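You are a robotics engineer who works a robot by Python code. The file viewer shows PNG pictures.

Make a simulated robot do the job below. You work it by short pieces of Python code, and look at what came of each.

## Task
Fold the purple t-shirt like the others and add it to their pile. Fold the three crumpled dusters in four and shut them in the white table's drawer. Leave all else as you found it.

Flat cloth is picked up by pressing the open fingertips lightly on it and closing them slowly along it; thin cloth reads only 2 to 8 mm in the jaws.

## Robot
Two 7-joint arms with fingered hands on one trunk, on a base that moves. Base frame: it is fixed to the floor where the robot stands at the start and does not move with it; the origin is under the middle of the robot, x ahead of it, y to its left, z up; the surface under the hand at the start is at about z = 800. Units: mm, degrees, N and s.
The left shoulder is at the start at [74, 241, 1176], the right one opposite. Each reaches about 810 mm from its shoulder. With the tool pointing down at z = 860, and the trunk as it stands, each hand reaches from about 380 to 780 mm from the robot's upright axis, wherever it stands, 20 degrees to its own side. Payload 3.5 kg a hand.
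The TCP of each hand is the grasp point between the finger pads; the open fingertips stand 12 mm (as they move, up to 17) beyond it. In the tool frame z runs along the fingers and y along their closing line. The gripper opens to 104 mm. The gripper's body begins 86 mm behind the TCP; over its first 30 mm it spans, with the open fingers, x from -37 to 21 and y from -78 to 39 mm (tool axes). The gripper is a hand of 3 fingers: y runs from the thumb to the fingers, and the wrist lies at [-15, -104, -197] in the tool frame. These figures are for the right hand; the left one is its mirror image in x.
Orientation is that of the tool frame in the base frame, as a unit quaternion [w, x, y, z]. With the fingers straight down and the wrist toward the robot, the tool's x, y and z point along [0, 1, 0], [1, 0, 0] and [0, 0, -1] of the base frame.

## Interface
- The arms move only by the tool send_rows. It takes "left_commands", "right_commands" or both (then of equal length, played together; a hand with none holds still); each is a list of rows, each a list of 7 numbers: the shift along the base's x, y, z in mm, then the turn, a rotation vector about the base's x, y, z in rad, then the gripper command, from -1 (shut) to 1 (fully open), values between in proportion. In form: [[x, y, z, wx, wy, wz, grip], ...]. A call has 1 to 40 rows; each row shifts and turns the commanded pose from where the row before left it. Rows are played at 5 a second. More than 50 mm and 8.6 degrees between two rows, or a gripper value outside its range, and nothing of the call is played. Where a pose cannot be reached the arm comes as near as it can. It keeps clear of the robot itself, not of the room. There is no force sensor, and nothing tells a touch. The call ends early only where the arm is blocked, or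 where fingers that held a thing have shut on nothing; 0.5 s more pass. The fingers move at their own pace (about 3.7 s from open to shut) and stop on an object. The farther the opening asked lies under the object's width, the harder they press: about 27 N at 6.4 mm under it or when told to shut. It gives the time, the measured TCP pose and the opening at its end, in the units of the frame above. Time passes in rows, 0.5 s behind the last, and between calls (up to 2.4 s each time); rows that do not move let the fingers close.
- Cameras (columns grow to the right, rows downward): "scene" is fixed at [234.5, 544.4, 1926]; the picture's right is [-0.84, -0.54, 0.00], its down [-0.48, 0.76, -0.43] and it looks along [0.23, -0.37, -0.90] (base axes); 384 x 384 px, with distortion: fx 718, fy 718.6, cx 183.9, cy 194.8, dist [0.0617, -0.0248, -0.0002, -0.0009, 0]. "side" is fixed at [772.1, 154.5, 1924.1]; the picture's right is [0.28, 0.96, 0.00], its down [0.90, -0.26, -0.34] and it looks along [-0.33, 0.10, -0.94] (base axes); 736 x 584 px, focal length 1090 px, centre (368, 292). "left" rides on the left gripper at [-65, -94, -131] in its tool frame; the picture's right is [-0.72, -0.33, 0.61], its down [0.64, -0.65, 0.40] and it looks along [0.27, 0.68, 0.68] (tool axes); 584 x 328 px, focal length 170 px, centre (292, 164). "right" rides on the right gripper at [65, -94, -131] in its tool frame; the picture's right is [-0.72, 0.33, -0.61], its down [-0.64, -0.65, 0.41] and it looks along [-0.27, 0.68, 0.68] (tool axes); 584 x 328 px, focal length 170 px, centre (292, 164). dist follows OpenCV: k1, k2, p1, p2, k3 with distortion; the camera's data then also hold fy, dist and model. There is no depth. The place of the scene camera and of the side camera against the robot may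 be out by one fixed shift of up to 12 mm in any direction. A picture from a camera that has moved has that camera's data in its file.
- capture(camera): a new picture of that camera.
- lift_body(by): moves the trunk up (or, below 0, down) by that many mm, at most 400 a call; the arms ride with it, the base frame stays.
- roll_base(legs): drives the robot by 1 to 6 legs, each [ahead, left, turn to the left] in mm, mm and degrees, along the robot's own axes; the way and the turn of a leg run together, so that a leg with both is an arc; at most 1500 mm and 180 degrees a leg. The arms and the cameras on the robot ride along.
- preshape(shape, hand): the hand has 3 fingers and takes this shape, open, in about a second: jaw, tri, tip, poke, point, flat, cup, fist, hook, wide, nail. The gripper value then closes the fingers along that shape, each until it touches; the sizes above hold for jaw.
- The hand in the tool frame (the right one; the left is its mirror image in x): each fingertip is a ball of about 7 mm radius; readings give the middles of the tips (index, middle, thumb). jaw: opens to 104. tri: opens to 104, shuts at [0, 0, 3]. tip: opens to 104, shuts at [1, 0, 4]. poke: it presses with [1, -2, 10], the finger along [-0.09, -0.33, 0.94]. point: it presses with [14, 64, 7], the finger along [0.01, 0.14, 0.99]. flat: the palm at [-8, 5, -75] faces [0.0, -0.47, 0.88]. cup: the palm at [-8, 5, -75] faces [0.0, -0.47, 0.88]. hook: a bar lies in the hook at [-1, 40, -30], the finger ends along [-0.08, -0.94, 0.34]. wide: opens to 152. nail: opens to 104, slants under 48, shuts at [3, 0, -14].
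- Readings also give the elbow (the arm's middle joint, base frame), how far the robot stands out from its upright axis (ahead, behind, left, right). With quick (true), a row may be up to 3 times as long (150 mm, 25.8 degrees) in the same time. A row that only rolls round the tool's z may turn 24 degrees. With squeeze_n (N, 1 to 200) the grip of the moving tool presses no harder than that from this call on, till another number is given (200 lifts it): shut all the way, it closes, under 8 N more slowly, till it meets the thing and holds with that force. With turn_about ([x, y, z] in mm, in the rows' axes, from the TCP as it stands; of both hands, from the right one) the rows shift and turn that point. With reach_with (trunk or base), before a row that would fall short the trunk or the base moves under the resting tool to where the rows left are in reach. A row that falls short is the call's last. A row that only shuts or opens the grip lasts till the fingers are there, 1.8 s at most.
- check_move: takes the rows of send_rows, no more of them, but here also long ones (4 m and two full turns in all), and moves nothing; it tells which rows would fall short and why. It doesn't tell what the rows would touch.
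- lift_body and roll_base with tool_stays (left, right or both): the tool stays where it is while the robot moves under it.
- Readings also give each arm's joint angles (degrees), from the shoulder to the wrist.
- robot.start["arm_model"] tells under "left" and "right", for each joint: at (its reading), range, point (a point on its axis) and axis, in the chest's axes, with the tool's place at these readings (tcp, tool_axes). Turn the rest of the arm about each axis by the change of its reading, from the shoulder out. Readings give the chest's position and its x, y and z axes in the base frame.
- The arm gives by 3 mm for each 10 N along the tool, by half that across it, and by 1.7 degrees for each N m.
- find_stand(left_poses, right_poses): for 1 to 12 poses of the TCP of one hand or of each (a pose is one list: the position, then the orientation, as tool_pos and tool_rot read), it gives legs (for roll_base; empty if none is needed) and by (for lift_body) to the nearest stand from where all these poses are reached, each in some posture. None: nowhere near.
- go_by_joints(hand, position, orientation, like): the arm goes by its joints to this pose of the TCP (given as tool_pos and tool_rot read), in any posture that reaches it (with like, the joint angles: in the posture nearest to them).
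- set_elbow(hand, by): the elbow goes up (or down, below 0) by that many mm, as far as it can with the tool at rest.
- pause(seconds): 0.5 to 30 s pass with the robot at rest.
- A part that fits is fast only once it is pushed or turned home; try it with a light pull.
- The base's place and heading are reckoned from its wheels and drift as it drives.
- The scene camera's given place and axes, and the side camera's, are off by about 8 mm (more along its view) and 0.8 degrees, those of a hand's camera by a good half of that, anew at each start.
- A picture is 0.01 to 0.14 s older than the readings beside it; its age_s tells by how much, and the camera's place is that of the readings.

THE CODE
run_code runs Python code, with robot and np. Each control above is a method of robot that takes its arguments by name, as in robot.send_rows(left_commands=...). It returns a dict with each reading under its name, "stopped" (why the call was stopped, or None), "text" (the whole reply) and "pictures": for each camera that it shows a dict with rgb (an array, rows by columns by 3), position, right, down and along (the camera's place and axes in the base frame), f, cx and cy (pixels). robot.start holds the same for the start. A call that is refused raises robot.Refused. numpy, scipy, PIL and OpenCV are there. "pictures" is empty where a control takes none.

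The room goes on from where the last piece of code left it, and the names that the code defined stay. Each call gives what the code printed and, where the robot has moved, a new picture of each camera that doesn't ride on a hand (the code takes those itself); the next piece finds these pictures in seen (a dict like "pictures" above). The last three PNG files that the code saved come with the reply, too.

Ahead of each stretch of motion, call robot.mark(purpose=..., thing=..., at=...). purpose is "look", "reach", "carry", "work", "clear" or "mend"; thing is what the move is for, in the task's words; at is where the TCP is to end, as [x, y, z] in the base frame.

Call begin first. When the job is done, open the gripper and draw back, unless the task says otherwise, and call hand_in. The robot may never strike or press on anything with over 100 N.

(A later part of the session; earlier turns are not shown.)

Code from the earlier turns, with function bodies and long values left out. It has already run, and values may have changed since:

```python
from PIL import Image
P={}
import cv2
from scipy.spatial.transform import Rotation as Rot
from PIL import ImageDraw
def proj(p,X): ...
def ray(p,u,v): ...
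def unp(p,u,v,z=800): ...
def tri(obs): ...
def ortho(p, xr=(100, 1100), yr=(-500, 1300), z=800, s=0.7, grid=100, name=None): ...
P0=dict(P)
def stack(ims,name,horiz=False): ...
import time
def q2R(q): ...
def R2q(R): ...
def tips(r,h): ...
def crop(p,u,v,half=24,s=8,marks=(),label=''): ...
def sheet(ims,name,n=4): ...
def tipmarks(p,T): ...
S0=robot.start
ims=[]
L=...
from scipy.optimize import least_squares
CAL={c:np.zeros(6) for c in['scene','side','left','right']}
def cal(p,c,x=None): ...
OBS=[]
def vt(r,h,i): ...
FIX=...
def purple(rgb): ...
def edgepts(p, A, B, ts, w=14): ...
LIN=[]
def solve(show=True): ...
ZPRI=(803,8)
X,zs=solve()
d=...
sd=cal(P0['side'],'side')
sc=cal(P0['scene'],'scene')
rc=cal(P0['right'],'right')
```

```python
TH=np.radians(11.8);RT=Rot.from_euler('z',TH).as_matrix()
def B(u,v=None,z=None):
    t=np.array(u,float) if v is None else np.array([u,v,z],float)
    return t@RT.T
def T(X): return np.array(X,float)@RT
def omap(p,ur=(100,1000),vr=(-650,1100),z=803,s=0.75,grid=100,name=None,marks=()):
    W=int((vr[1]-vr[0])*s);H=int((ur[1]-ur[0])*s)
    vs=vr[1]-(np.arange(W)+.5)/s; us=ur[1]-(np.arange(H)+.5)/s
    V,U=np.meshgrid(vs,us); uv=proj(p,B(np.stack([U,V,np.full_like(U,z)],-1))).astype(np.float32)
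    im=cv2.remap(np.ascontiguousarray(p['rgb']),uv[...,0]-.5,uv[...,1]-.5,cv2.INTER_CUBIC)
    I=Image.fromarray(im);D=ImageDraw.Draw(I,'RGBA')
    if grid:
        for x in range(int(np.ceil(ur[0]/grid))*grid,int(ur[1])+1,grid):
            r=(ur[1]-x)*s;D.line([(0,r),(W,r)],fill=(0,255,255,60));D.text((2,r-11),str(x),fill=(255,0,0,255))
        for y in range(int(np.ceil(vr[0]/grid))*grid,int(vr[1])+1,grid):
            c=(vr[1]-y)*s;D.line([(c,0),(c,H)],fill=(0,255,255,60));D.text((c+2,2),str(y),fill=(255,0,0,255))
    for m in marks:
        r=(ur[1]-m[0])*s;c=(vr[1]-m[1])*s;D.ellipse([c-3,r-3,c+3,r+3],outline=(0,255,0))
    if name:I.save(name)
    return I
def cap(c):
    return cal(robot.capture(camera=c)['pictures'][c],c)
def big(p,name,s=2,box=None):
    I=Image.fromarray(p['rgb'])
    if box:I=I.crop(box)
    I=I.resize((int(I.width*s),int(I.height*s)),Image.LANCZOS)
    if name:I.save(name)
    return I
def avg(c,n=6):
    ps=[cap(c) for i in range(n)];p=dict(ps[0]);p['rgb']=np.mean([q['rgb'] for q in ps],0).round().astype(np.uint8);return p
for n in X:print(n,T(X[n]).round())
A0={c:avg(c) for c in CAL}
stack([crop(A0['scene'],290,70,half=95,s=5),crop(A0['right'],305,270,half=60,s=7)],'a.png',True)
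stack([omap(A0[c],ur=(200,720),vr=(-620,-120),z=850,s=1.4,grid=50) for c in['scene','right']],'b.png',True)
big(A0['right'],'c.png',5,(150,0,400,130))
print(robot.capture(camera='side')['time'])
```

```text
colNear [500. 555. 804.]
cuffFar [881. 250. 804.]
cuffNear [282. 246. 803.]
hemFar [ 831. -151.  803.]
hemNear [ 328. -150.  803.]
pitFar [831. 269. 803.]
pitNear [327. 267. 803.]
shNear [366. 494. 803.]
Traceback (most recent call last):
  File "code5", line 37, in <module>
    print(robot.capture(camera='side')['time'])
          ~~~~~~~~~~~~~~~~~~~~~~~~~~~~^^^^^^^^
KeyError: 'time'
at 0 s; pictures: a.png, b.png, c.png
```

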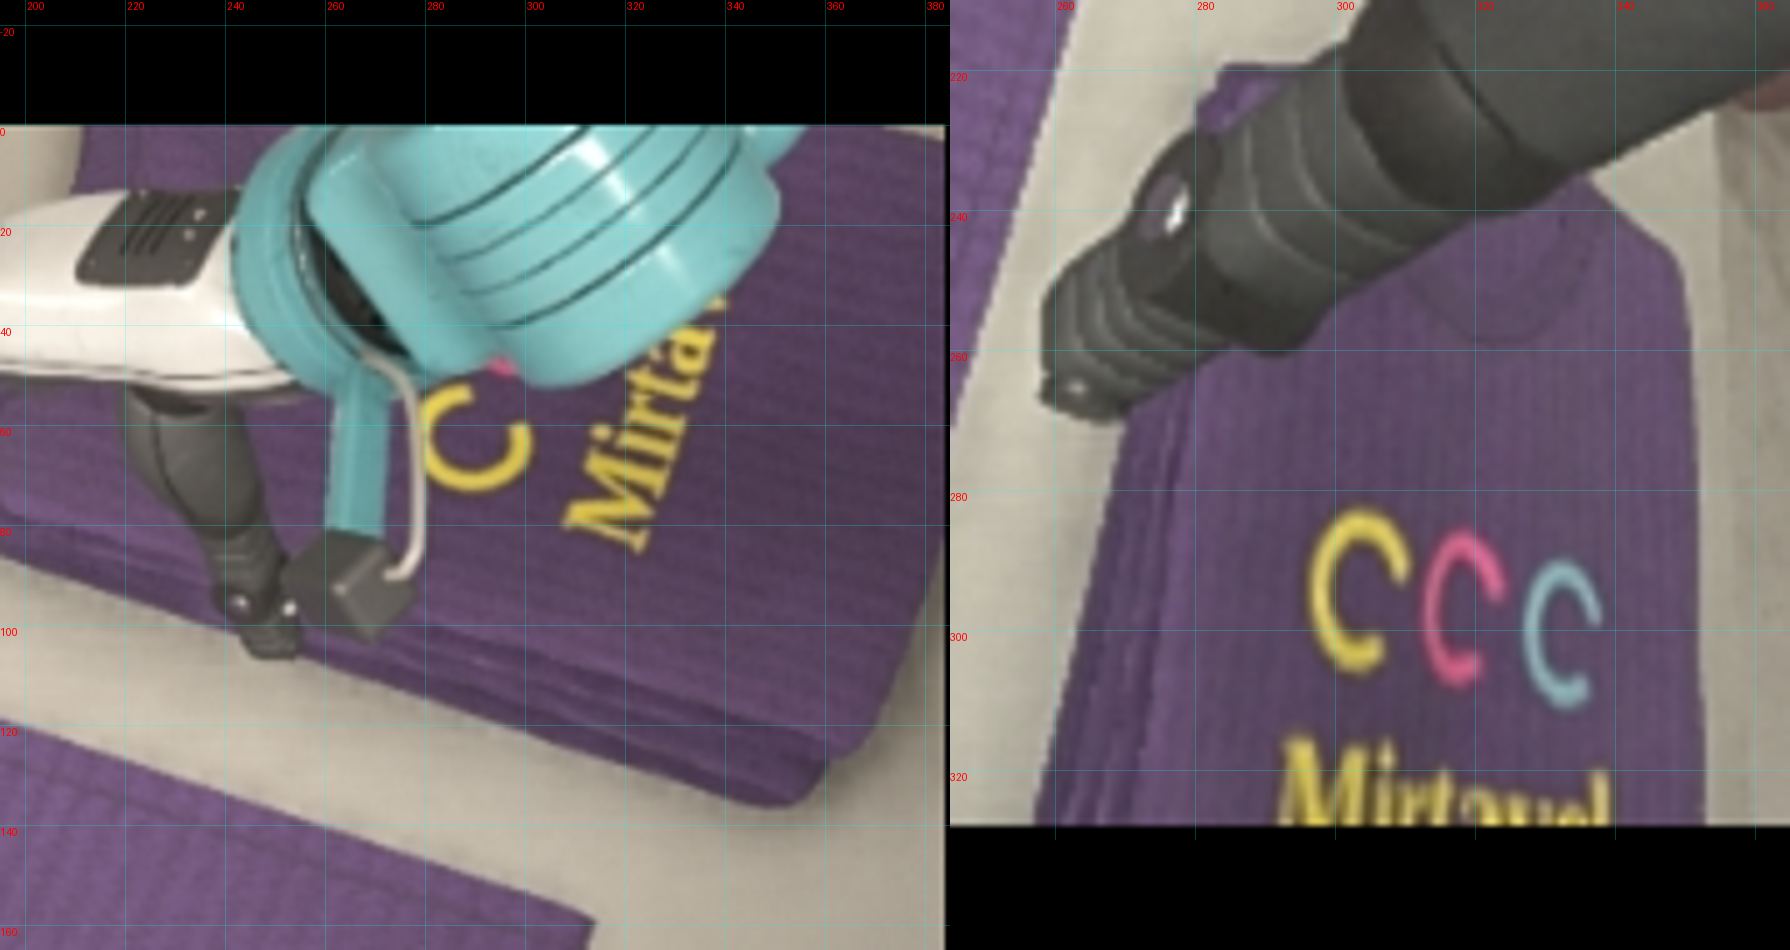

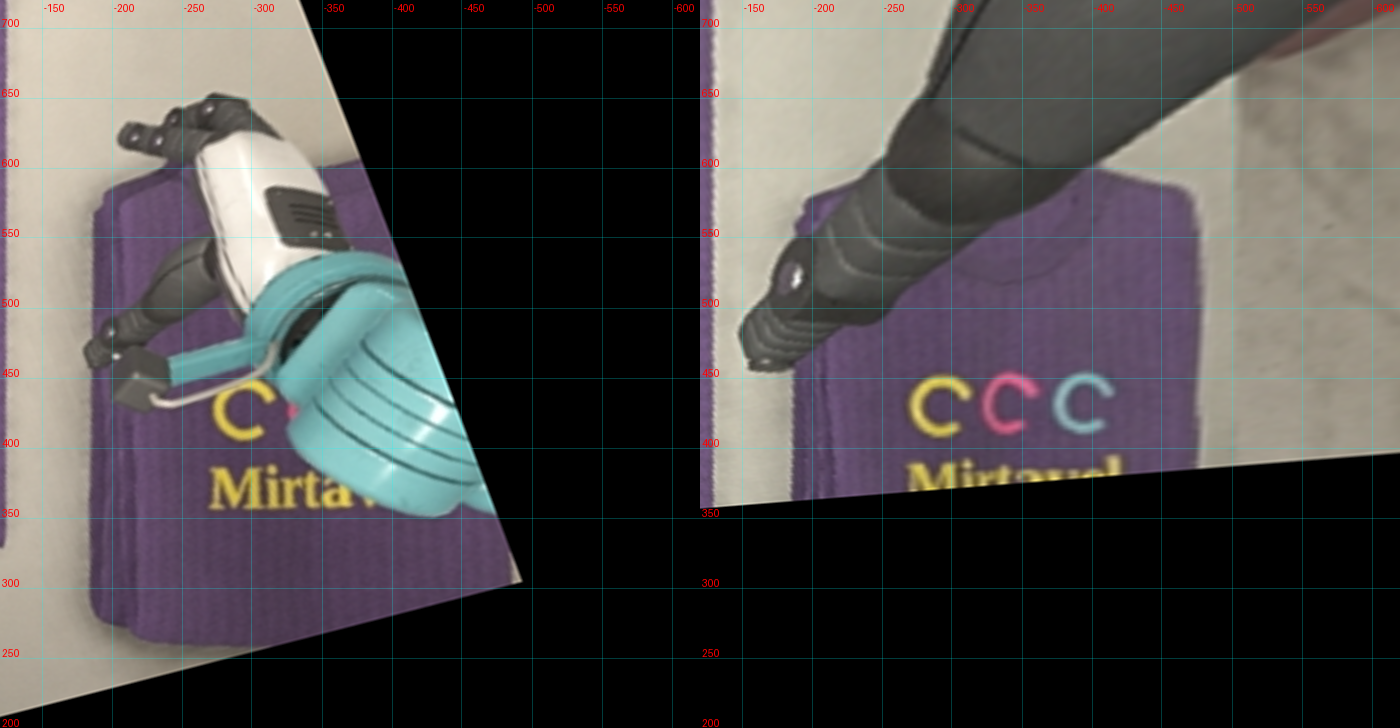

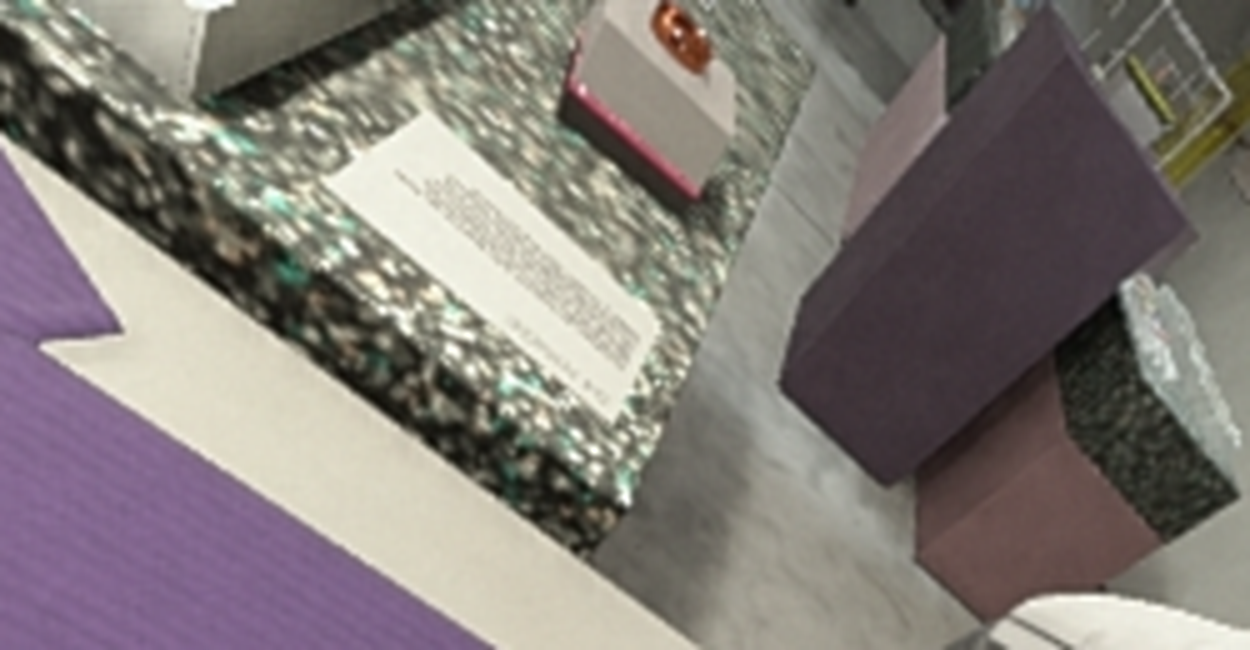

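```python
R0=np.array([[0,1,0],[1,0,0],[0,0,-1.]]).T
def ori(yaw=0,pitch=0,roll=0):
    # table frame; yaw: tool y (thumb->fingers) turned left from +u; pitch>0: fingers point toward tool +y; roll about tool-y heading
    return RT@Rot.from_euler('z',yaw,degrees=True).as_matrix()@Rot.from_euler('x',roll,degrees=True).as_matrix()@Rot.from_euler('y',-pitch,degrees=True).as_matrix()@R0
def pose(u,v,z,*a): return list(map(float,B(u,v,z)))+R2q(ori(*a))
for name,L,Rr in [('near',[pose(225,380,812),pose(665,380,820)],[pose(340,-135,812),pose(550,-135,820)]),
  ('far',[pose(935,380,812),pose(490,380,820)],[pose(815,-135,812),pose(610,-135,820)]),
  ('far tilt',[pose(935,380,812,0,25)],[pose(815,-135,812)]),]:
    r=robot.find_stand(left_poses=L,right_poses=Rr);print(name,r['text'])
print(robot.start['text'][:1500])
d=B(935,100,812)-np.array(S0['right_tool_pos'])
print(robot.check_move(right_commands=[list(d)+[0,0,0,1]])['text'])
d=B(860,-150,812)-np.array(S0['right_tool_pos'])
print(robot.check_move(right_commands=[list(d)+[0,0,0,1]])['text'])
d=B(800,-150,812)-np.array(S0['right_tool_pos'])
print(robot.check_move(right_commands=[list(d)+[0,0,0,1]]))
```

```text
near legs: [[0.0, 0.0, -15.0]]
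by: -100.0
far legs: None
by: None
far tilt legs: None
by: None
time: 0.0
left_tool_pos: [316.9, 410.9, 922.7]
left_tool_rot: [0.0, 0.708, 0.707, 0.0]
left_grip_width: 103.7
left_shape: jaw
left_fingertips: [[-6.2, 58.6, 3.0], [10.9, 59.2, 4.1], [-0.3, -59.3, 2.3]]
left_joint angles: [-42.1, 49.9, 52.9, 143.2, 59.7, -71.0, 18.8]
left_elbow: [-52.0, 486.0, 1051.0]
right_tool_pos: [493.6, 61.4, 1103.3]
right_tool_rot: [0.001, 0.707, 0.707, -0.001]
right_grip_width: 103.7
right_shape: jaw
right_fingertips: [[5.5, 57.7, 2.9], [-10.7, 58.8, 4.3], [-0.5, -59.2, 3.1]]
right_joint angles: [111.5, 2.9, -80.6, 92.1, 66.0, -98.3, 85.4]
right_elbow: [368.0, -228.0, 1249.0]
trunk travel left (down, up): [-273.0, 481.0]
robot x, y, heading: [-0.1, 0.7, 0.1]
stands out: [570.0, 240.0, 560.0, 300.0]
chest position: [53.9, 0.0, 1179.5]
chest axes: [[0.9887, 0.0, -0.1496], [0.0, 1.0, 0.0], [0.1496, 0.0, 0.9887]]
right hand would fall short: row 1 (row 1: joint 2 at its end (1 is at the shoulder); short by 368.0 mm and 0.0 degrees; no clear posture reaches the last pose from here; it does with the base 212.0 mm ahead and 212.0 to the left and the trunk moved by -150.0; with reach_with the robot looks for a place from which the rows are in reach)
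right fingertips at the last pose, as now bent (base frame): [[953.0, 295.0, 809.0], [954.0, 278.0, 808.0], [836.0, 289.0, 810.0]]
right hand would fall short: row 1 (row 1: joint 2 at its end (1 is at the shoulder); short by 225.0 mm and 0.0 degrees; no clear posture reaches the last pose from here; it does with the base 200.0 mm ahead and 0.0 to the left and the trunk moved by -150.0; with reach_with the robot looks for a place from which the rows are in reach)
right fingertips at the last pose, as now bent (base frame): [[930.0, 35.0, 809.0], [932.0, 18.0, 808.0], [813.0, 29.0, 810.0]]
{'stopped': None, 'text': 'right hand would fall short: row 1 (row 1: the arm is stretched; short by 158.0 mm and 0.0 degrees; no clear posture reaches the last pose from here; it does with the base 100.0 mm ahead and 0.0 to the left and the trunk moved by -150.0; with reach_with the robot looks for a place from which the rows are in reach)\nright fingertips at the last pose, as now bent (base frame): [[872.0, 23.0, 809.0], [873.0, 6.0, 808.0], [755.0, 17.0, 810.0]]', 'right hand would fall short': 'row 1 (row 1: the arm is stretched; short by 158.0 mm and 0.0 degrees; no clear posture reaches the last pose from here; it does with the base 100.0 mm ahead and 0.0 to the left and the trunk moved by -150.0; with reach_with the robot looks for a place from which the rows are in reach)', 'right fingertips at the last pose, as now bent (base frame)': [[872.0, 23.0, 809.0], [873.0, 6.0, 808.0], [755.0, 17.0, 810.0]], 'pictures': {}}
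at 0 s; pictures: scene, side
```

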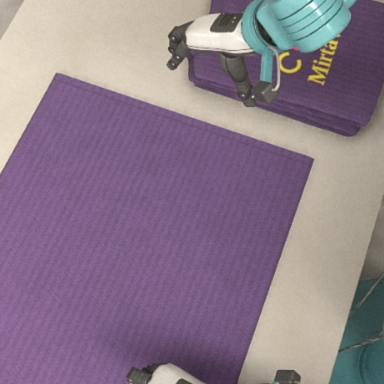

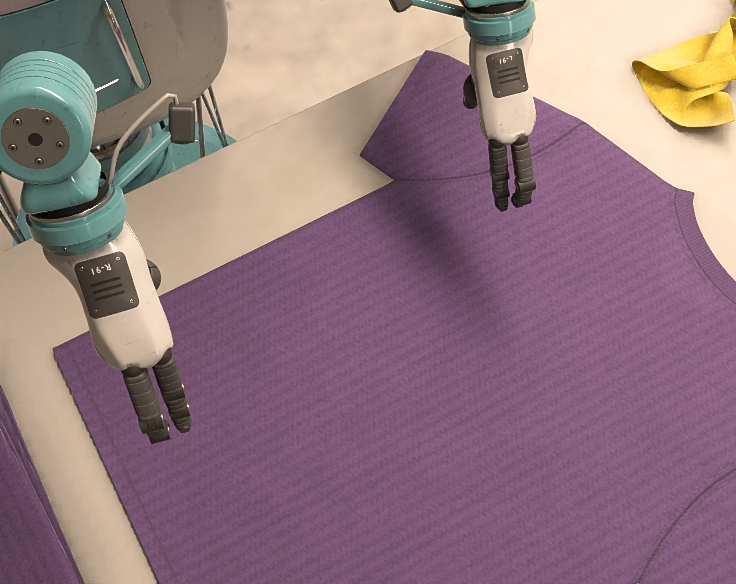

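```python
AM=S0['arm_model']
def rodr(a,t):
    K=np.array([[0,-a[2],a[1]],[a[2],0,-a[0]],[-a[1],a[0],0]]);return np.eye(3)+np.sin(t)*K+(1-np.cos(t))*K@K
ARM={}
for h in AM:
    m=AM[h];ax=np.array(m['axis']);ax/=np.linalg.norm(ax,axis=1)[:,None]
    U_,_,V_=np.linalg.svd(np.array(m['tool_axes']).T)
    ARM[h]=dict(q0=np.radians(m['at']),lim=np.radians(m['range']),pt=np.array(m['point']),ax=ax,tcp=np.array(m['tcp']),R=U_@V_)
def fk(h,q):
    m=ARM[h];R=np.eye(3);t=np.zeros(3);A=[];Pn=[]
    for i in range(7):
        A.append(R@m['ax'][i]);Pn.append(R@m['pt'][i]+t)
        Ri=rodr(m['ax'][i],q[i]-m['q0'][i]);t=t+R@(m['pt'][i]-Ri@m['pt'][i]);R=R@Ri
    p=R@m['tcp']+t;A=np.array(A);Pn=np.array(Pn)
    return p,R@m['R'],np.vstack([np.cross(A,p-Pn).T,A.T*200]),Pn
def ik(h,p,R,q,it=40,mar=3):
    lim=ARM[h]['lim']+np.radians([mar,-mar]);q=np.clip(q,lim[:,0],lim[:,1])
    for k in range(it):
        a,b,J,_=fk(h,q);e=np.r_[p-a,200*Rot.from_matrix(R@b.T).as_rotvec()];n=np.linalg.norm(e)
        if n<.5:break
        if n>80:e=e*80/n
        dq=J.T@np.linalg.solve(J@J.T+100*np.eye(6),e)
        sat=((q<=lim[:,0]+1e-6)&(dq<0))|((q>=lim[:,1]-1e-6)&(dq>0))
        if sat.any():
            J=J*(~sat);dq=J.T@np.linalg.solve(J@J.T+100*np.eye(6),e)
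        q=np.clip(q+dq,lim[:,0],lim[:,1])
    return q,n
Cp=np.array(S0['chest position']);CR=np.array(S0['chest axes']).T
def tochest(t,Rt,Cp=Cp,CR=CR): return CR.T@(np.array(t)-Cp),CR.T@Rt
def orir(*a): return RT.T@ori(*a)
seeds=[np.radians(s) for s in([30,50,0,90,0,-30,0],[-20,50,50,130,60,-70,20],[60,60,-40,70,30,-40,30])]
def mirror(q): return q
for h in AM:
    print(h,[ (np.degrees(ik(h,*tochest([500,250 if h=='left' else -250,812],orir()),s)[0]).round()) for s in seeds])
def rmap(h,a=(0,0,0),z=812,dz=0,xs=range(800,149,-50),ys=range(700,-301,-50)):
    sg=1 if h=='left' else -1
    print(h,a,'z',z,'dz',dz);print('    ',' '.join('%4d'%y for y in ys))
    for x in xs:
        row=[]
        for y in ys:
            p,R=tochest([x,sg*y,z],orir(*a),Cp+[0,0,dz]);best=999
            for s in seeds:
                q,n=ik(h,p,R,s,it=30)
                best=min(best,n)
                if n<1:break
            row.append('   #' if best<1.5 else '   .')
        print('%4d'%x,' '.join(row))
t=time.time();rmap('left');rmap('left',(-90,0,0));rmap('left',(0,25,0));print(time.time()-t)
```

```text
left [array([ 19.,  23., -12., 114.,  14., -82.,  20.]), array([ 29.,  43., -34., 114.,  23., -75.,  43.]), array([ 40.,  51., -50., 114.,  27., -70.,  54.])]
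right [array([ 19.,  23., -12., 114.,  14., -82.,  20.]), array([ 29.,  43., -34., 114.,  23., -75.,  43.]), array([ 40.,  51., -50., 114.,  27., -70.,  54.])]
left (0, 0, 0) z 812 dz 0
      700  650  600  550  500  450  400  350  300  250  200  150  100   50    0  -50 -100 -150 -200 -250 -300
 800    .    .    .    .    .    .    .    .    .    .    .    .    .    .    .    .    .    .    .    .    .
 750    .    .    .    .    .    .    .    .    .    .    .    .    .    .    .    .    .    .    .    .    .
 700    .    .    .    .    .    .    #    #    #    #    #    #    #    #    .    .    .    .    .    .    .
 650    .    .    .    .    #    #    #    #    #    #    #    #    #    #    #    #    .    .    .    .    .
 600    .    .    .    #    #    #    #    #    #    #    #    #    #    #    #    #    #    .    .    .    .
 550    .    .    #    #    #    #    #    #    #    #    #    #    #    #    #    #    #    #    .    .    .
 500    .    #    #    #    #    #    #    #    #    #    #    #    #    #    #    #    #    #    .    .    .
 450    #    #    #    #    #    #    #    #    #    #    #    #    #    #    #    #    #    #    .    .    .
 400    #    #    #    #    #    #    #    #    #    #    #    #    #    #    #    #    #    #    .    .    .
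 350    #    #    #    #    #    #    #    #    #    .    .    #    #    #    #    #    #    #    .    .    .
 300    #    #    #    #    #    #    #    .    .    .    .    .    .    #    #    #    #    #    .    .    .
 250    #    #    #    #    #    #    #    .    .    .    .    .    .    #    #    #    #    #    .    .    .
 200    #    #    #    #    #    #    .    .    .    .    .    .    .    .    #    #    #    #    .    .    .
 150    #    #    #    #    #    #    .    .    .    .    .    .    .    .    #    #    #    #    .    .    .
left (-90, 0, 0) z 812 dz 0
      700  650  600  550  500  450  400  350  300  250  200  150  100   50    0  -50 -100 -150 -200 -250 -300
 800    .    .    .    .    .    .    .    .    .    .    .    .    .    .    .    .    .    .    .    .    .
 750    .    .    .    .    .    .    .    .    .    .    .    .    .    .    .    .    .    .    .    .    .
 700    .    .    .    .    .    .    .    .    .    .    .    .    .    .    .    .    .    .    .    .    .
 650    .    .    .    .    .    .    .    .    .    .    .    .    .    .    .    .    .    .    .    .    .
 600    .    .    .    .    .    .    .    .    .    #    #    #    #    #    #    .    .    .    .    .    .
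 550    .    .    .    .    .    .    #    #    #    #    #    #    #    #    #    #    #    .    .    .    .
 500    .    .    .    .    .    #    #    #    #    #    #    #    #    #    #    #    #    #    .    .    .
 450    .    .    .    .    #    #    #    #    #    #    #    #    #    #    #    #    #    #    #    .    .
 400    .    .    .    #    #    #    #    #    #    #    #    #    #    #    #    #    #    #    #    #    .
 350    .    .    #    #    #    #    #    #    #    #    #    #    #    #    #    #    #    #    #    #    .
 300    .    .    #    #    #    #    #    #    #    #    #    #    #    #    #    #    #    #    #    #    .
 250    .    #    #    #    #    #    #    #    #    #    #    #    #    #    #    #    #    #    #    #    .
 200    .    #    #    #    #    #    #    #    #    #    .    .    .    .    #    #    #    #    #    #    .
 150    .    #    #    #    #    #    #    #    #    .    .    .    .    .    .    #    #    #    #    #    .
left (0, 25, 0) z 812 dz 0
      700  650  600  550  500  450  400  350  300  250  200  150  100   50    0  -50 -100 -150 -200 -250 -300
 800    .    .    .    .    .    .    .    .    .    .    .    .    .    .    .    .    .    .    .    .    .
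 750    .    .    .    .    .    .    #    #    #    #    #    #    #    #    .    .    .    .    .    .    .
 700    .    .    .    .    #    #    #    #    #    #    #    #    #    #    #    #    .    .    .    .    .
 650    .    .    .    #    #    #    #    #    #    #    #    #    #    #    #    #    #    .    .    .    .
 600    .    .    #    #    #    #    #    #    #    #    #    #    #    #    #    #    #    .    .    .    .
 550    .    #    #    #    #    #    #    #    #    #    #    #    #    #    #    #    #    #    .    .    .
 500    #    #    #    #    #    #    #    #    #    #    #    #    #    #    #    #    #    #    .    .    .
 450    #    #    #    #    #    #    #    #    #    #    #    #    #    #    #    #    #    #    .    .    .
 400    #    #    #    #    #    #    #    #    #    #    #    #    #    #    #    #    #    #    .    .    .
 350    #    #    #    #    #    #    #    #    #    #    #    #    #    #    #    #    #    #    .    .    .
 300    #    #    #    #    #    #    #    #    .    .    .    .    #    #    #    #    #    #    .    .    .
 250    #    #    #    #    #    #    #    #    .    .    .    .    #    #    #    #    #    #    .    .    .
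 200    #    #    #    #    #    #    #    #    #    .    .    #    #    #    #    #    #    #    .    .    .
 150    #    #    #    #    #    #    #    #    #    #    #    #    #    #    #    #    #    #    .    .    .
7.232629299163818
at 0 s; pictures: none, as the robot has not moved
```

```python
stack([omap(A0['side'],ur=(140,600),vr=(200,760),s=1.4,grid=50),omap(A0['right'],ur=(640,1100),vr=(100,600),s=1.4,grid=50)],'a.png',True)
def feas(h,pts,rob,dz=0,q=None,verbose=True):
    # pts: (u,v,z,yaw,pitch,roll) in table frame ; rob=(ru,rv,heading deg)
    Rr=Rot.from_euler('z',rob[2],degrees=True).as_matrix();out=[]
    for t in pts:
        p,R=tochest(Rr.T@(np.array(t[:3],float)-[rob[0],rob[1],0]),Rr.T@orir(*t[3:]),Cp+[0,0,dz])
        best=None
        for s in ([q] if q is not None else [])+seeds:
            qq,n=ik(h,p,R,s)
            if best is None or n<best[1]:best=(qq,n)
            if n<1:break
        q=best[0];out.append(best[1])
        if verbose:print(h,t,'err %.1f'%best[1],np.degrees(q).round())
    return max(out)
rob=(-270,-15,0)
feas('left',[(228,385,812,0),(15,385,870,0),(100,385,950,0),(220,385,1000,0),(340,385,900,0),(420,385,825,0),(460,385,860,0)],rob)
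feas('right',[(352,-130,812,0),(135,-130,850,0),(220,-130,890,0),(310,-130,825,0),(350,-130,860,0)],rob)
rob=(-10,-15,0)
feas('left',[(710,385,812,0),(490,385,1000,0),(285,385,825,0),(240,385,860,0)],rob)
feas('right',[(582,-130,812,0),(490,-130,890,0),(400,-130,825,0),(350,-130,860,0)],rob)
```

```text
left (228, 385, 812, 0) err 0.1 [ 13.  44.  -1. 105.  38. -68.  12.]
left (15, 385, 870, 0) err 12.2 [-37.  33.  45. 141.  55. -71.   3.]
left (100, 385, 950, 0) err 0.1 [-18.  57.  38. 138.  59. -83.  24.]
left (220, 385, 1000, 0) err 0.0 [-31.  99.  39. 116.  74. -55.  39.]
left (340, 385, 900, 0) err 0.0 [-59. 128.  37.  83.  84. -26.  39.]
left (420, 385, 825, 0) err 0.0 [ 62.  26. -19.  42.  36. -56.  -9.]
left (460, 385, 860, 0) err 8.8 [ 85.  18. -26.   5.  43. -44. -23.]
right (352, -130, 812, 0) err 0.0 [ 43.  -0. -21.  78.  -1. -75.  22.]
right (135, -130, 850, 0) err 0.0 [  12.    6.  -30.  133.  -12. -101.   26.]
right (220, -130, 890, 0) err 0.4 [  29.    1.  -24.  120.   -6. -104.   22.]
right (310, -130, 825, 0) err 0.0 [ 36.   0. -21.  92.  -3. -83.  22.]
right (350, -130, 860, 0) err 0.1 [ 45.  -1. -20.  84.  -1. -84.  20.]
left (710, 385, 812, 0) err 13.7 [ 71.  23. -34.  23.  47. -46. -13.]
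left (490, 385, 1000, 0) err 0.1 [ 43.  72. -21. 113.  64. -77.  29.]
left (285, 385, 825, 0) err 0.2 [ 25. 107. -73. 138.  -8. -32. 102.]
left (240, 385, 860, 0) err 18.4 [-43.  25.  49. 141.  60. -68.  -7.]
right (582, -130, 812, 0) err 0.0 [ 37.   1. -22.  87.  -2. -79.  23.]
right (490, -130, 890, 0) err 0.0 [  31.    2.  -24.  117.   -4. -103.   23.]
right (400, -130, 825, 0) err 0.0 [ 11.   8. -30. 130. -11. -95.  28.]
right (350, -130, 860, 0) err 4.1 [  32.   30.  -57.  141.    4. -109.   63.]
at 0 s; pictures: a.png
```

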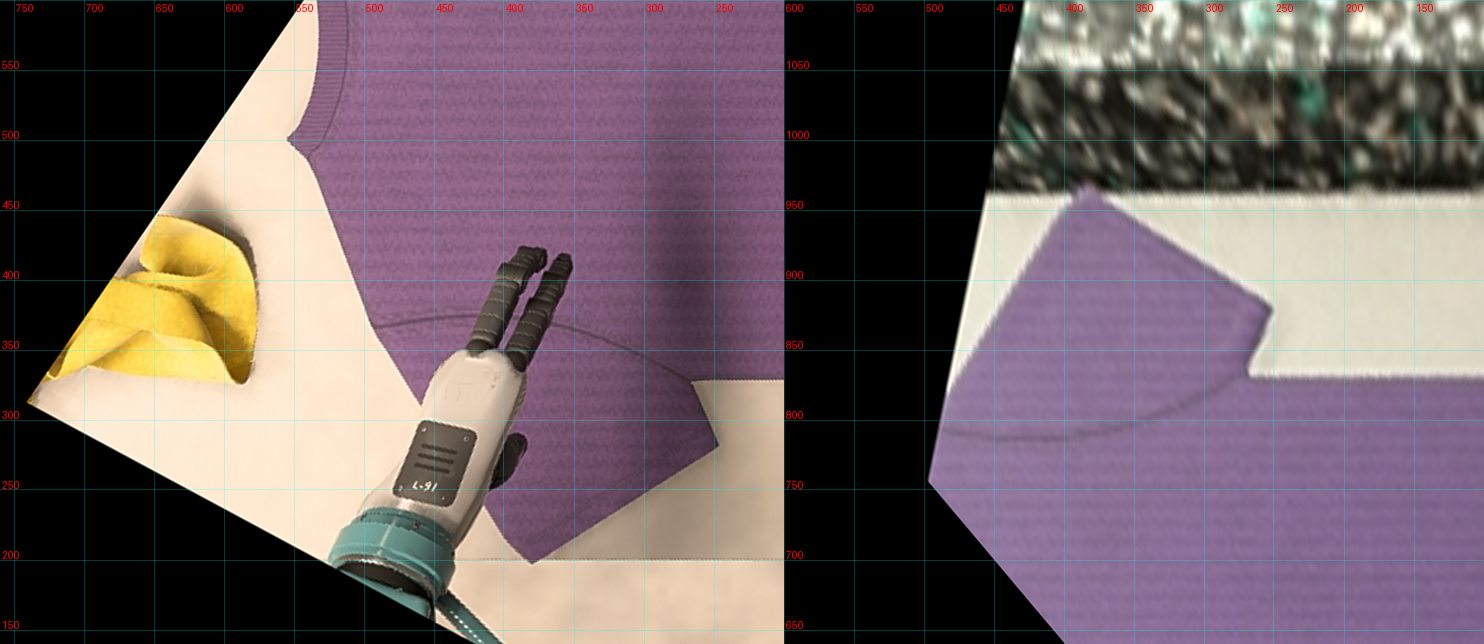

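```python
ST={k:v for k,v in S0.items() if k!='pictures'}
ODO=dict(d=np.zeros(3),a=0.)   # true_table = Rz(a) @ odo_table + d
def Rz(a): return Rot.from_euler('z',a,degrees=True).as_matrix()
def o2t(p): return Rz(ODO['a'])@T(p)+ODO['d']
def t2o(t): return B(Rz(-ODO['a'])@(np.array(t,float)-ODO['d']))
def Ro2t(R): return Rz(ODO['a'])@RT.T@R
def Rt2o(R): return RT@Rz(-ODO['a'])@R
CMD={};GR={'left':103.7,'right':103.7}
def sync(hs=('left','right')):
    for h in hs: CMD[h]=(np.array(ST[h+'_tool_pos'],float),q2R(ST[h+'_tool_rot']))
def upd(r):
    ST.update({k:v for k,v in r.items() if k not in('pictures',)}); return r
def angs(R):
    e=Rot.from_matrix(R@R0.T).as_euler('ZXY',degrees=True);return np.array([e[0],-e[2],e[1]])
def pos(h): return o2t(ST[h+'_tool_pos'])
def tipsT(h): return np.array([o2t(t) for t in tips(ST,h)])
def robT():
    x,y,a=ST['robot x, y, heading'];p=o2t([x,y,0]);return np.array([p[0],p[1],a-np.degrees(TH)+ODO['a']])
def show(hs=('left','right')):
    print('t',ST['time'],'stopped',ST['stopped'],'rob',robT().round(1),'chest z',ST['chest position'][2])
    for h in hs:
        print(' ',h,pos(h).round(1),angs(Ro2t(q2R(ST[h+'_tool_rot']))).round(1),'w',ST[h+'_grip_width'],'err',(T(np.array(ST[h+'_tool_pos'])-CMD[h][0])).round(1),'tipz',tipsT(h)[:,2].round(1),'q',np.round(ST[h+'_joint angles']).astype(int))
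def mark(p,thing,t): robot.mark(purpose=p,thing=thing,at=[float(round(a,1)) for a in t2o(t)])
def roll(ru,rv,hd=0,**k):
    r0=robT();da=hd-r0[2];d=Rz(-(r0[2]+da/2))@np.array([ru-r0[0],rv-r0[1],0]);d=d/np.sinc(da/360)
    r=upd(robot.roll_base(legs=[[float(d[0]),float(d[1]),float(da)]],**k));sync();show();return r
def cap(c):
    p=cal(robot.capture(camera=c)['pictures'][c],c)
    if c in('left','right'):
        p['odo']={k:np.array(p[k]) for k in('position','right','down','along')}
        M=RT@Rz(ODO['a'])@RT.T
        p['position']=B(o2t(p['position']))
        for k in('right','down','along'):p[k]=M@p[k]
    return p
sync()
mark('reach','purple t-shirt',(40,411,923))
r=roll(-280,0,0);print(r['text'])
A1={c:avg(c,3) for c in CAL}
big(A1['left'],'l.png');big(A1['right'],'r.png')
stack([omap(A1[c],ur=(100,1000),vr=(-600,1000),s=.7) for c in('left','right')],'a.png')
```

```text
t 2.3 stopped None rob [-281.4   -0.5   -0.7] chest z 1179.5
  left [ 39.4 408.1 922.7] [-0.6 -0.   0. ] w 103.7 err [0. 0. 0.] tipz [919.7 918.6 920.4] q [-42  50  53 143  60 -71  19]
  right [ 212.7   56.9 1103.4] [-0.5 -0.  -0.2] w 103.7 err [0. 0. 0.] tipz [1100.5 1099.1 1100.3] q [112   3 -81  92  66 -98  85]
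time: 2.3
left_tool_pos: [-44.9, 407.5, 922.7]
left_tool_rot: [0.0, 0.635, 0.773, 0.0]
left_grip_width: 103.7
left_shape: jaw
left_fingertips: [[-6.2, 58.6, 3.0], [10.9, 59.2, 4.1], [-0.3, -59.3, 2.3]]
left_joint angles: [-42.1, 49.9, 53.0, 143.2, 59.7, -71.0, 18.8]
left_elbow: [-421.0, 409.0, 1051.0]
right_tool_pos: [196.6, 99.2, 1103.4]
right_tool_rot: [0.001, 0.634, 0.773, -0.001]
right_grip_width: 103.7
right_shape: jaw
right_fingertips: [[5.5, 57.7, 2.9], [-10.7, 58.8, 4.3], [-0.5, -59.2, 3.1]]
right_joint angles: [111.5, 3.0, -80.6, 92.1, 66.0, -98.3, 85.4]
right_elbow: [130.0, -209.0, 1249.0]
trunk travel left (down, up): [-273.0, 481.0]
robot x, y, heading: [-275.4, -58.0, 11.1]
stands out: [570.0, 240.0, 560.0, 300.0]
chest position: [-222.8, -46.8, 1179.5]
chest axes: [[0.9698, 0.1928, -0.1494], [-0.195, 0.9808, -0.0001], [0.1465, 0.0292, 0.9888]]
at 2 s; pictures: scene, side, l.png, r.png, a.png
```

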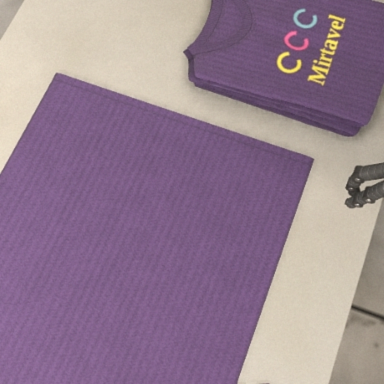

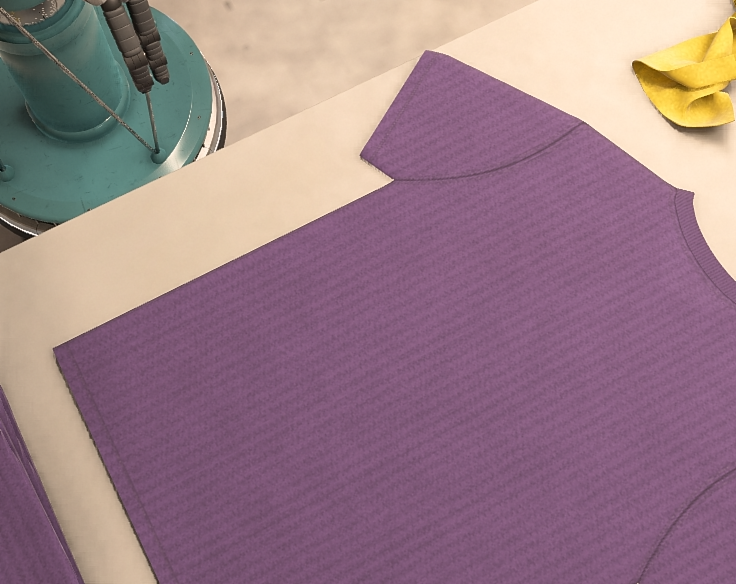

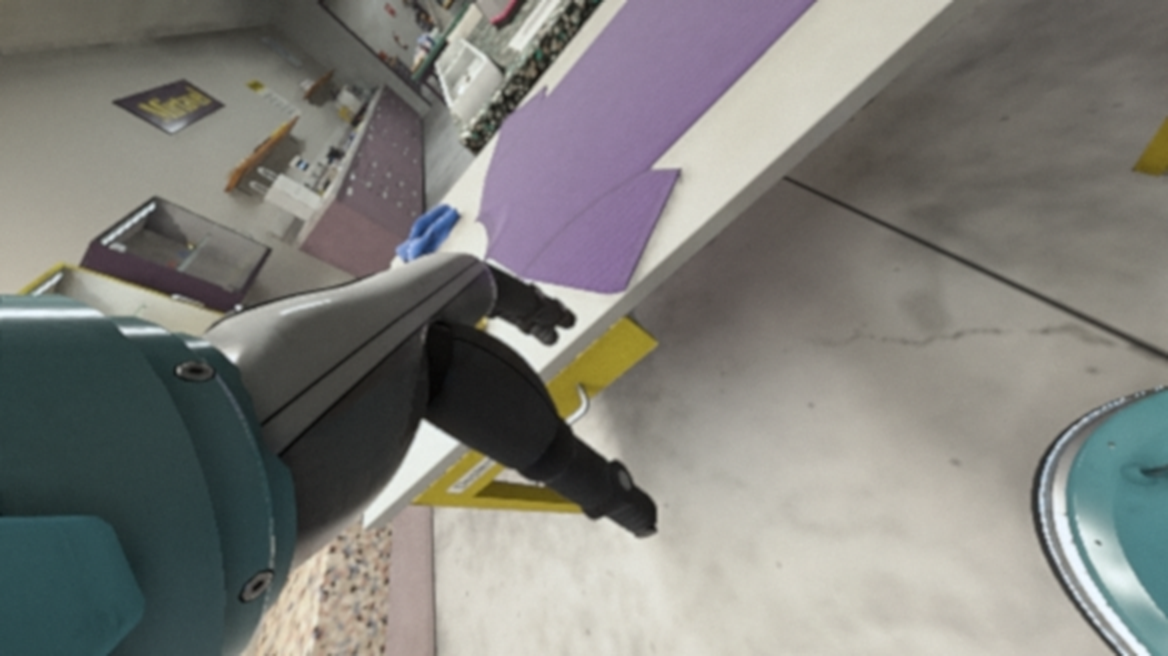

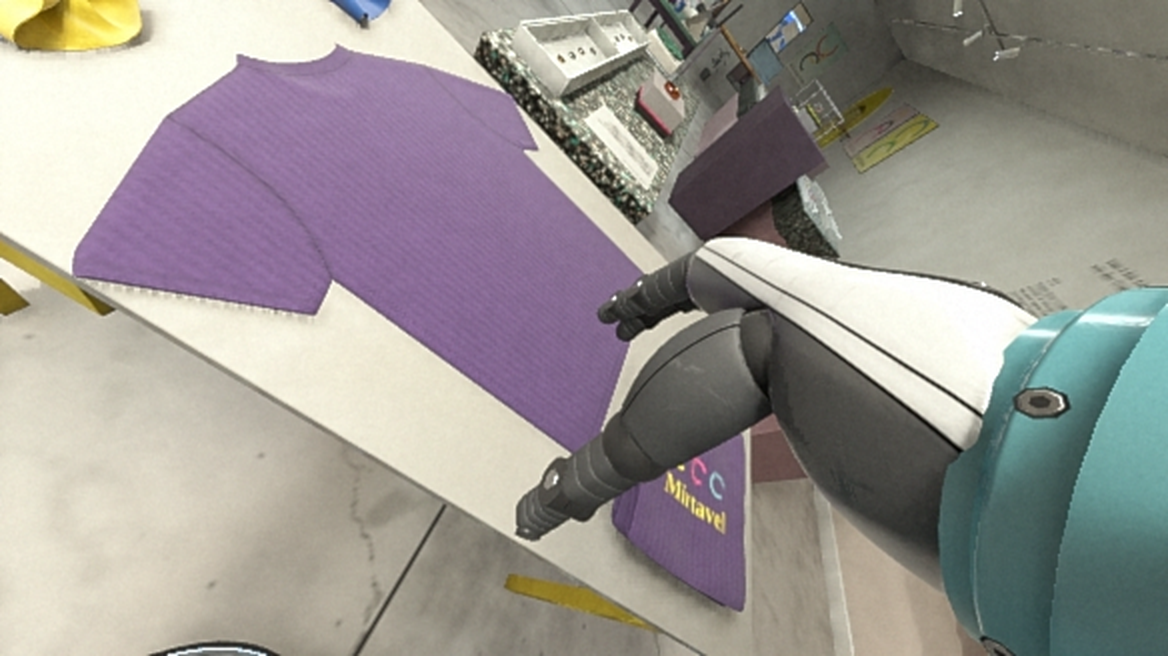

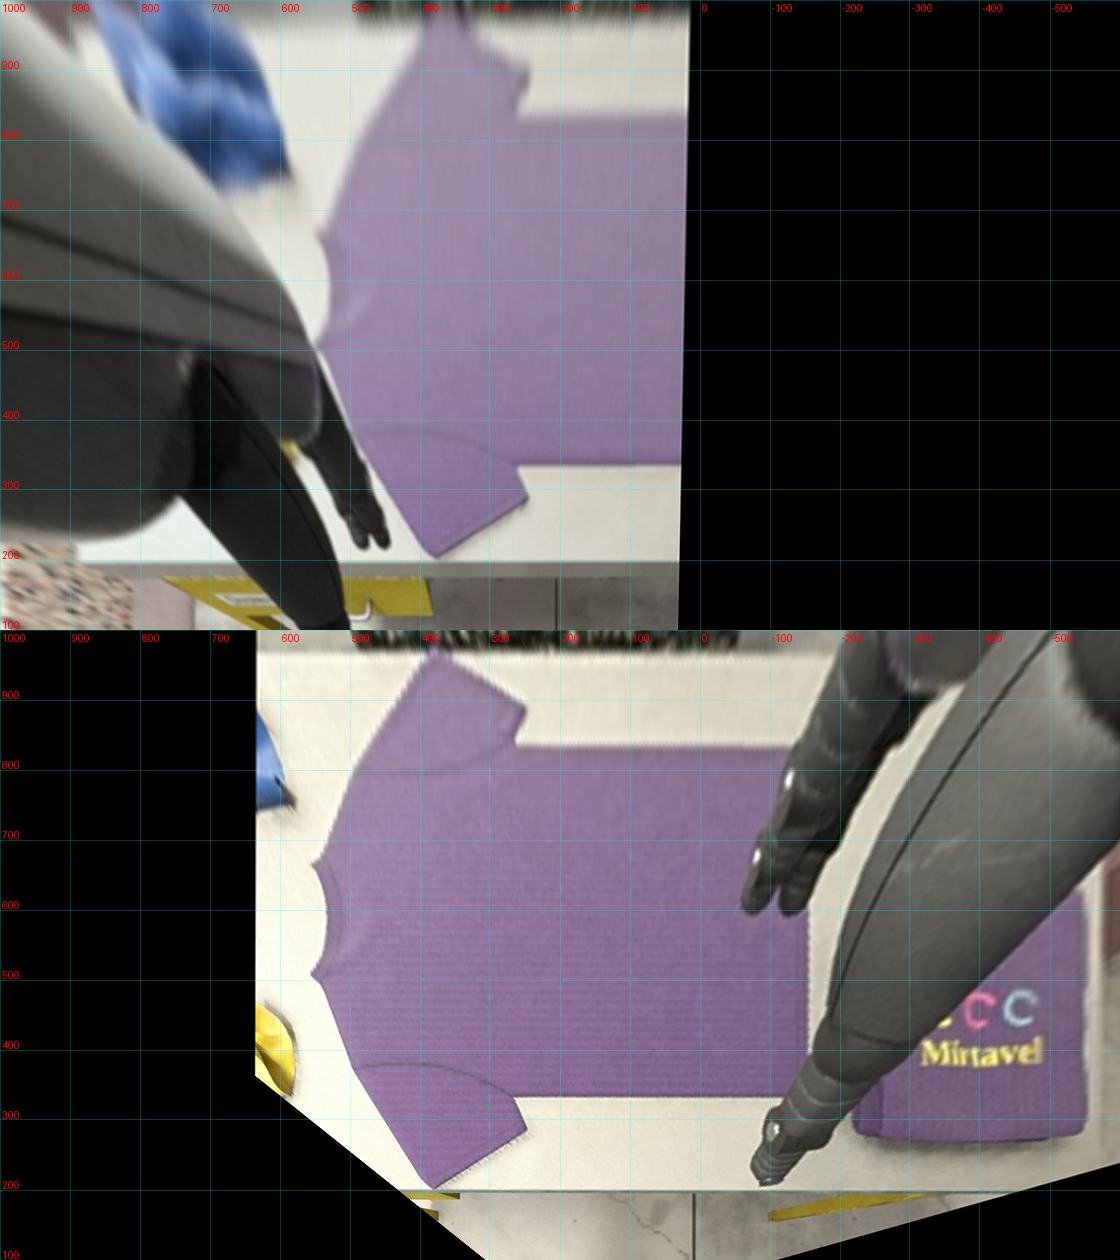

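```python
ims=[]
for c in('left','right'):
    for n in X:
        u,v=proj(A1[c],X[n])
        if 5<u<580 and 5<v<325: ims.append(crop(A1[c],u,v,half=12,s=12,marks=[(u,v)],label=c+' '+n))
for c,h in(('side','right'),('scene','right')):
    Y=np.array([B(o2t(vt(ST,h,i))) for i in range(3)]);m=tipmarks(A1[c],Y);ims.append(crop(A1[c],m[0][0],m[0][1],half=24,s=6,marks=m,label=c));print(np.round(m,1))
sheet(ims,'a.png',5)
omap(A1['scene'],ur=(200,720),vr=(-620,-120),z=850,s=1.6,grid=50,name='b.png')
big(A1['left'],'c.png',6,(170,130,350,280))
S1=dict(ST)
```

```text
[[158.8  77.8   8.2]
 [142.2  87.4   8.2]
 [ 98.9 -21.8   7.9]]
[[350.8 200.6   5.6]
 [353.2 189.9   5.5]
 [444.5 228.4   5.6]]
at 2 s; pictures: a.png, b.png, c.png
```

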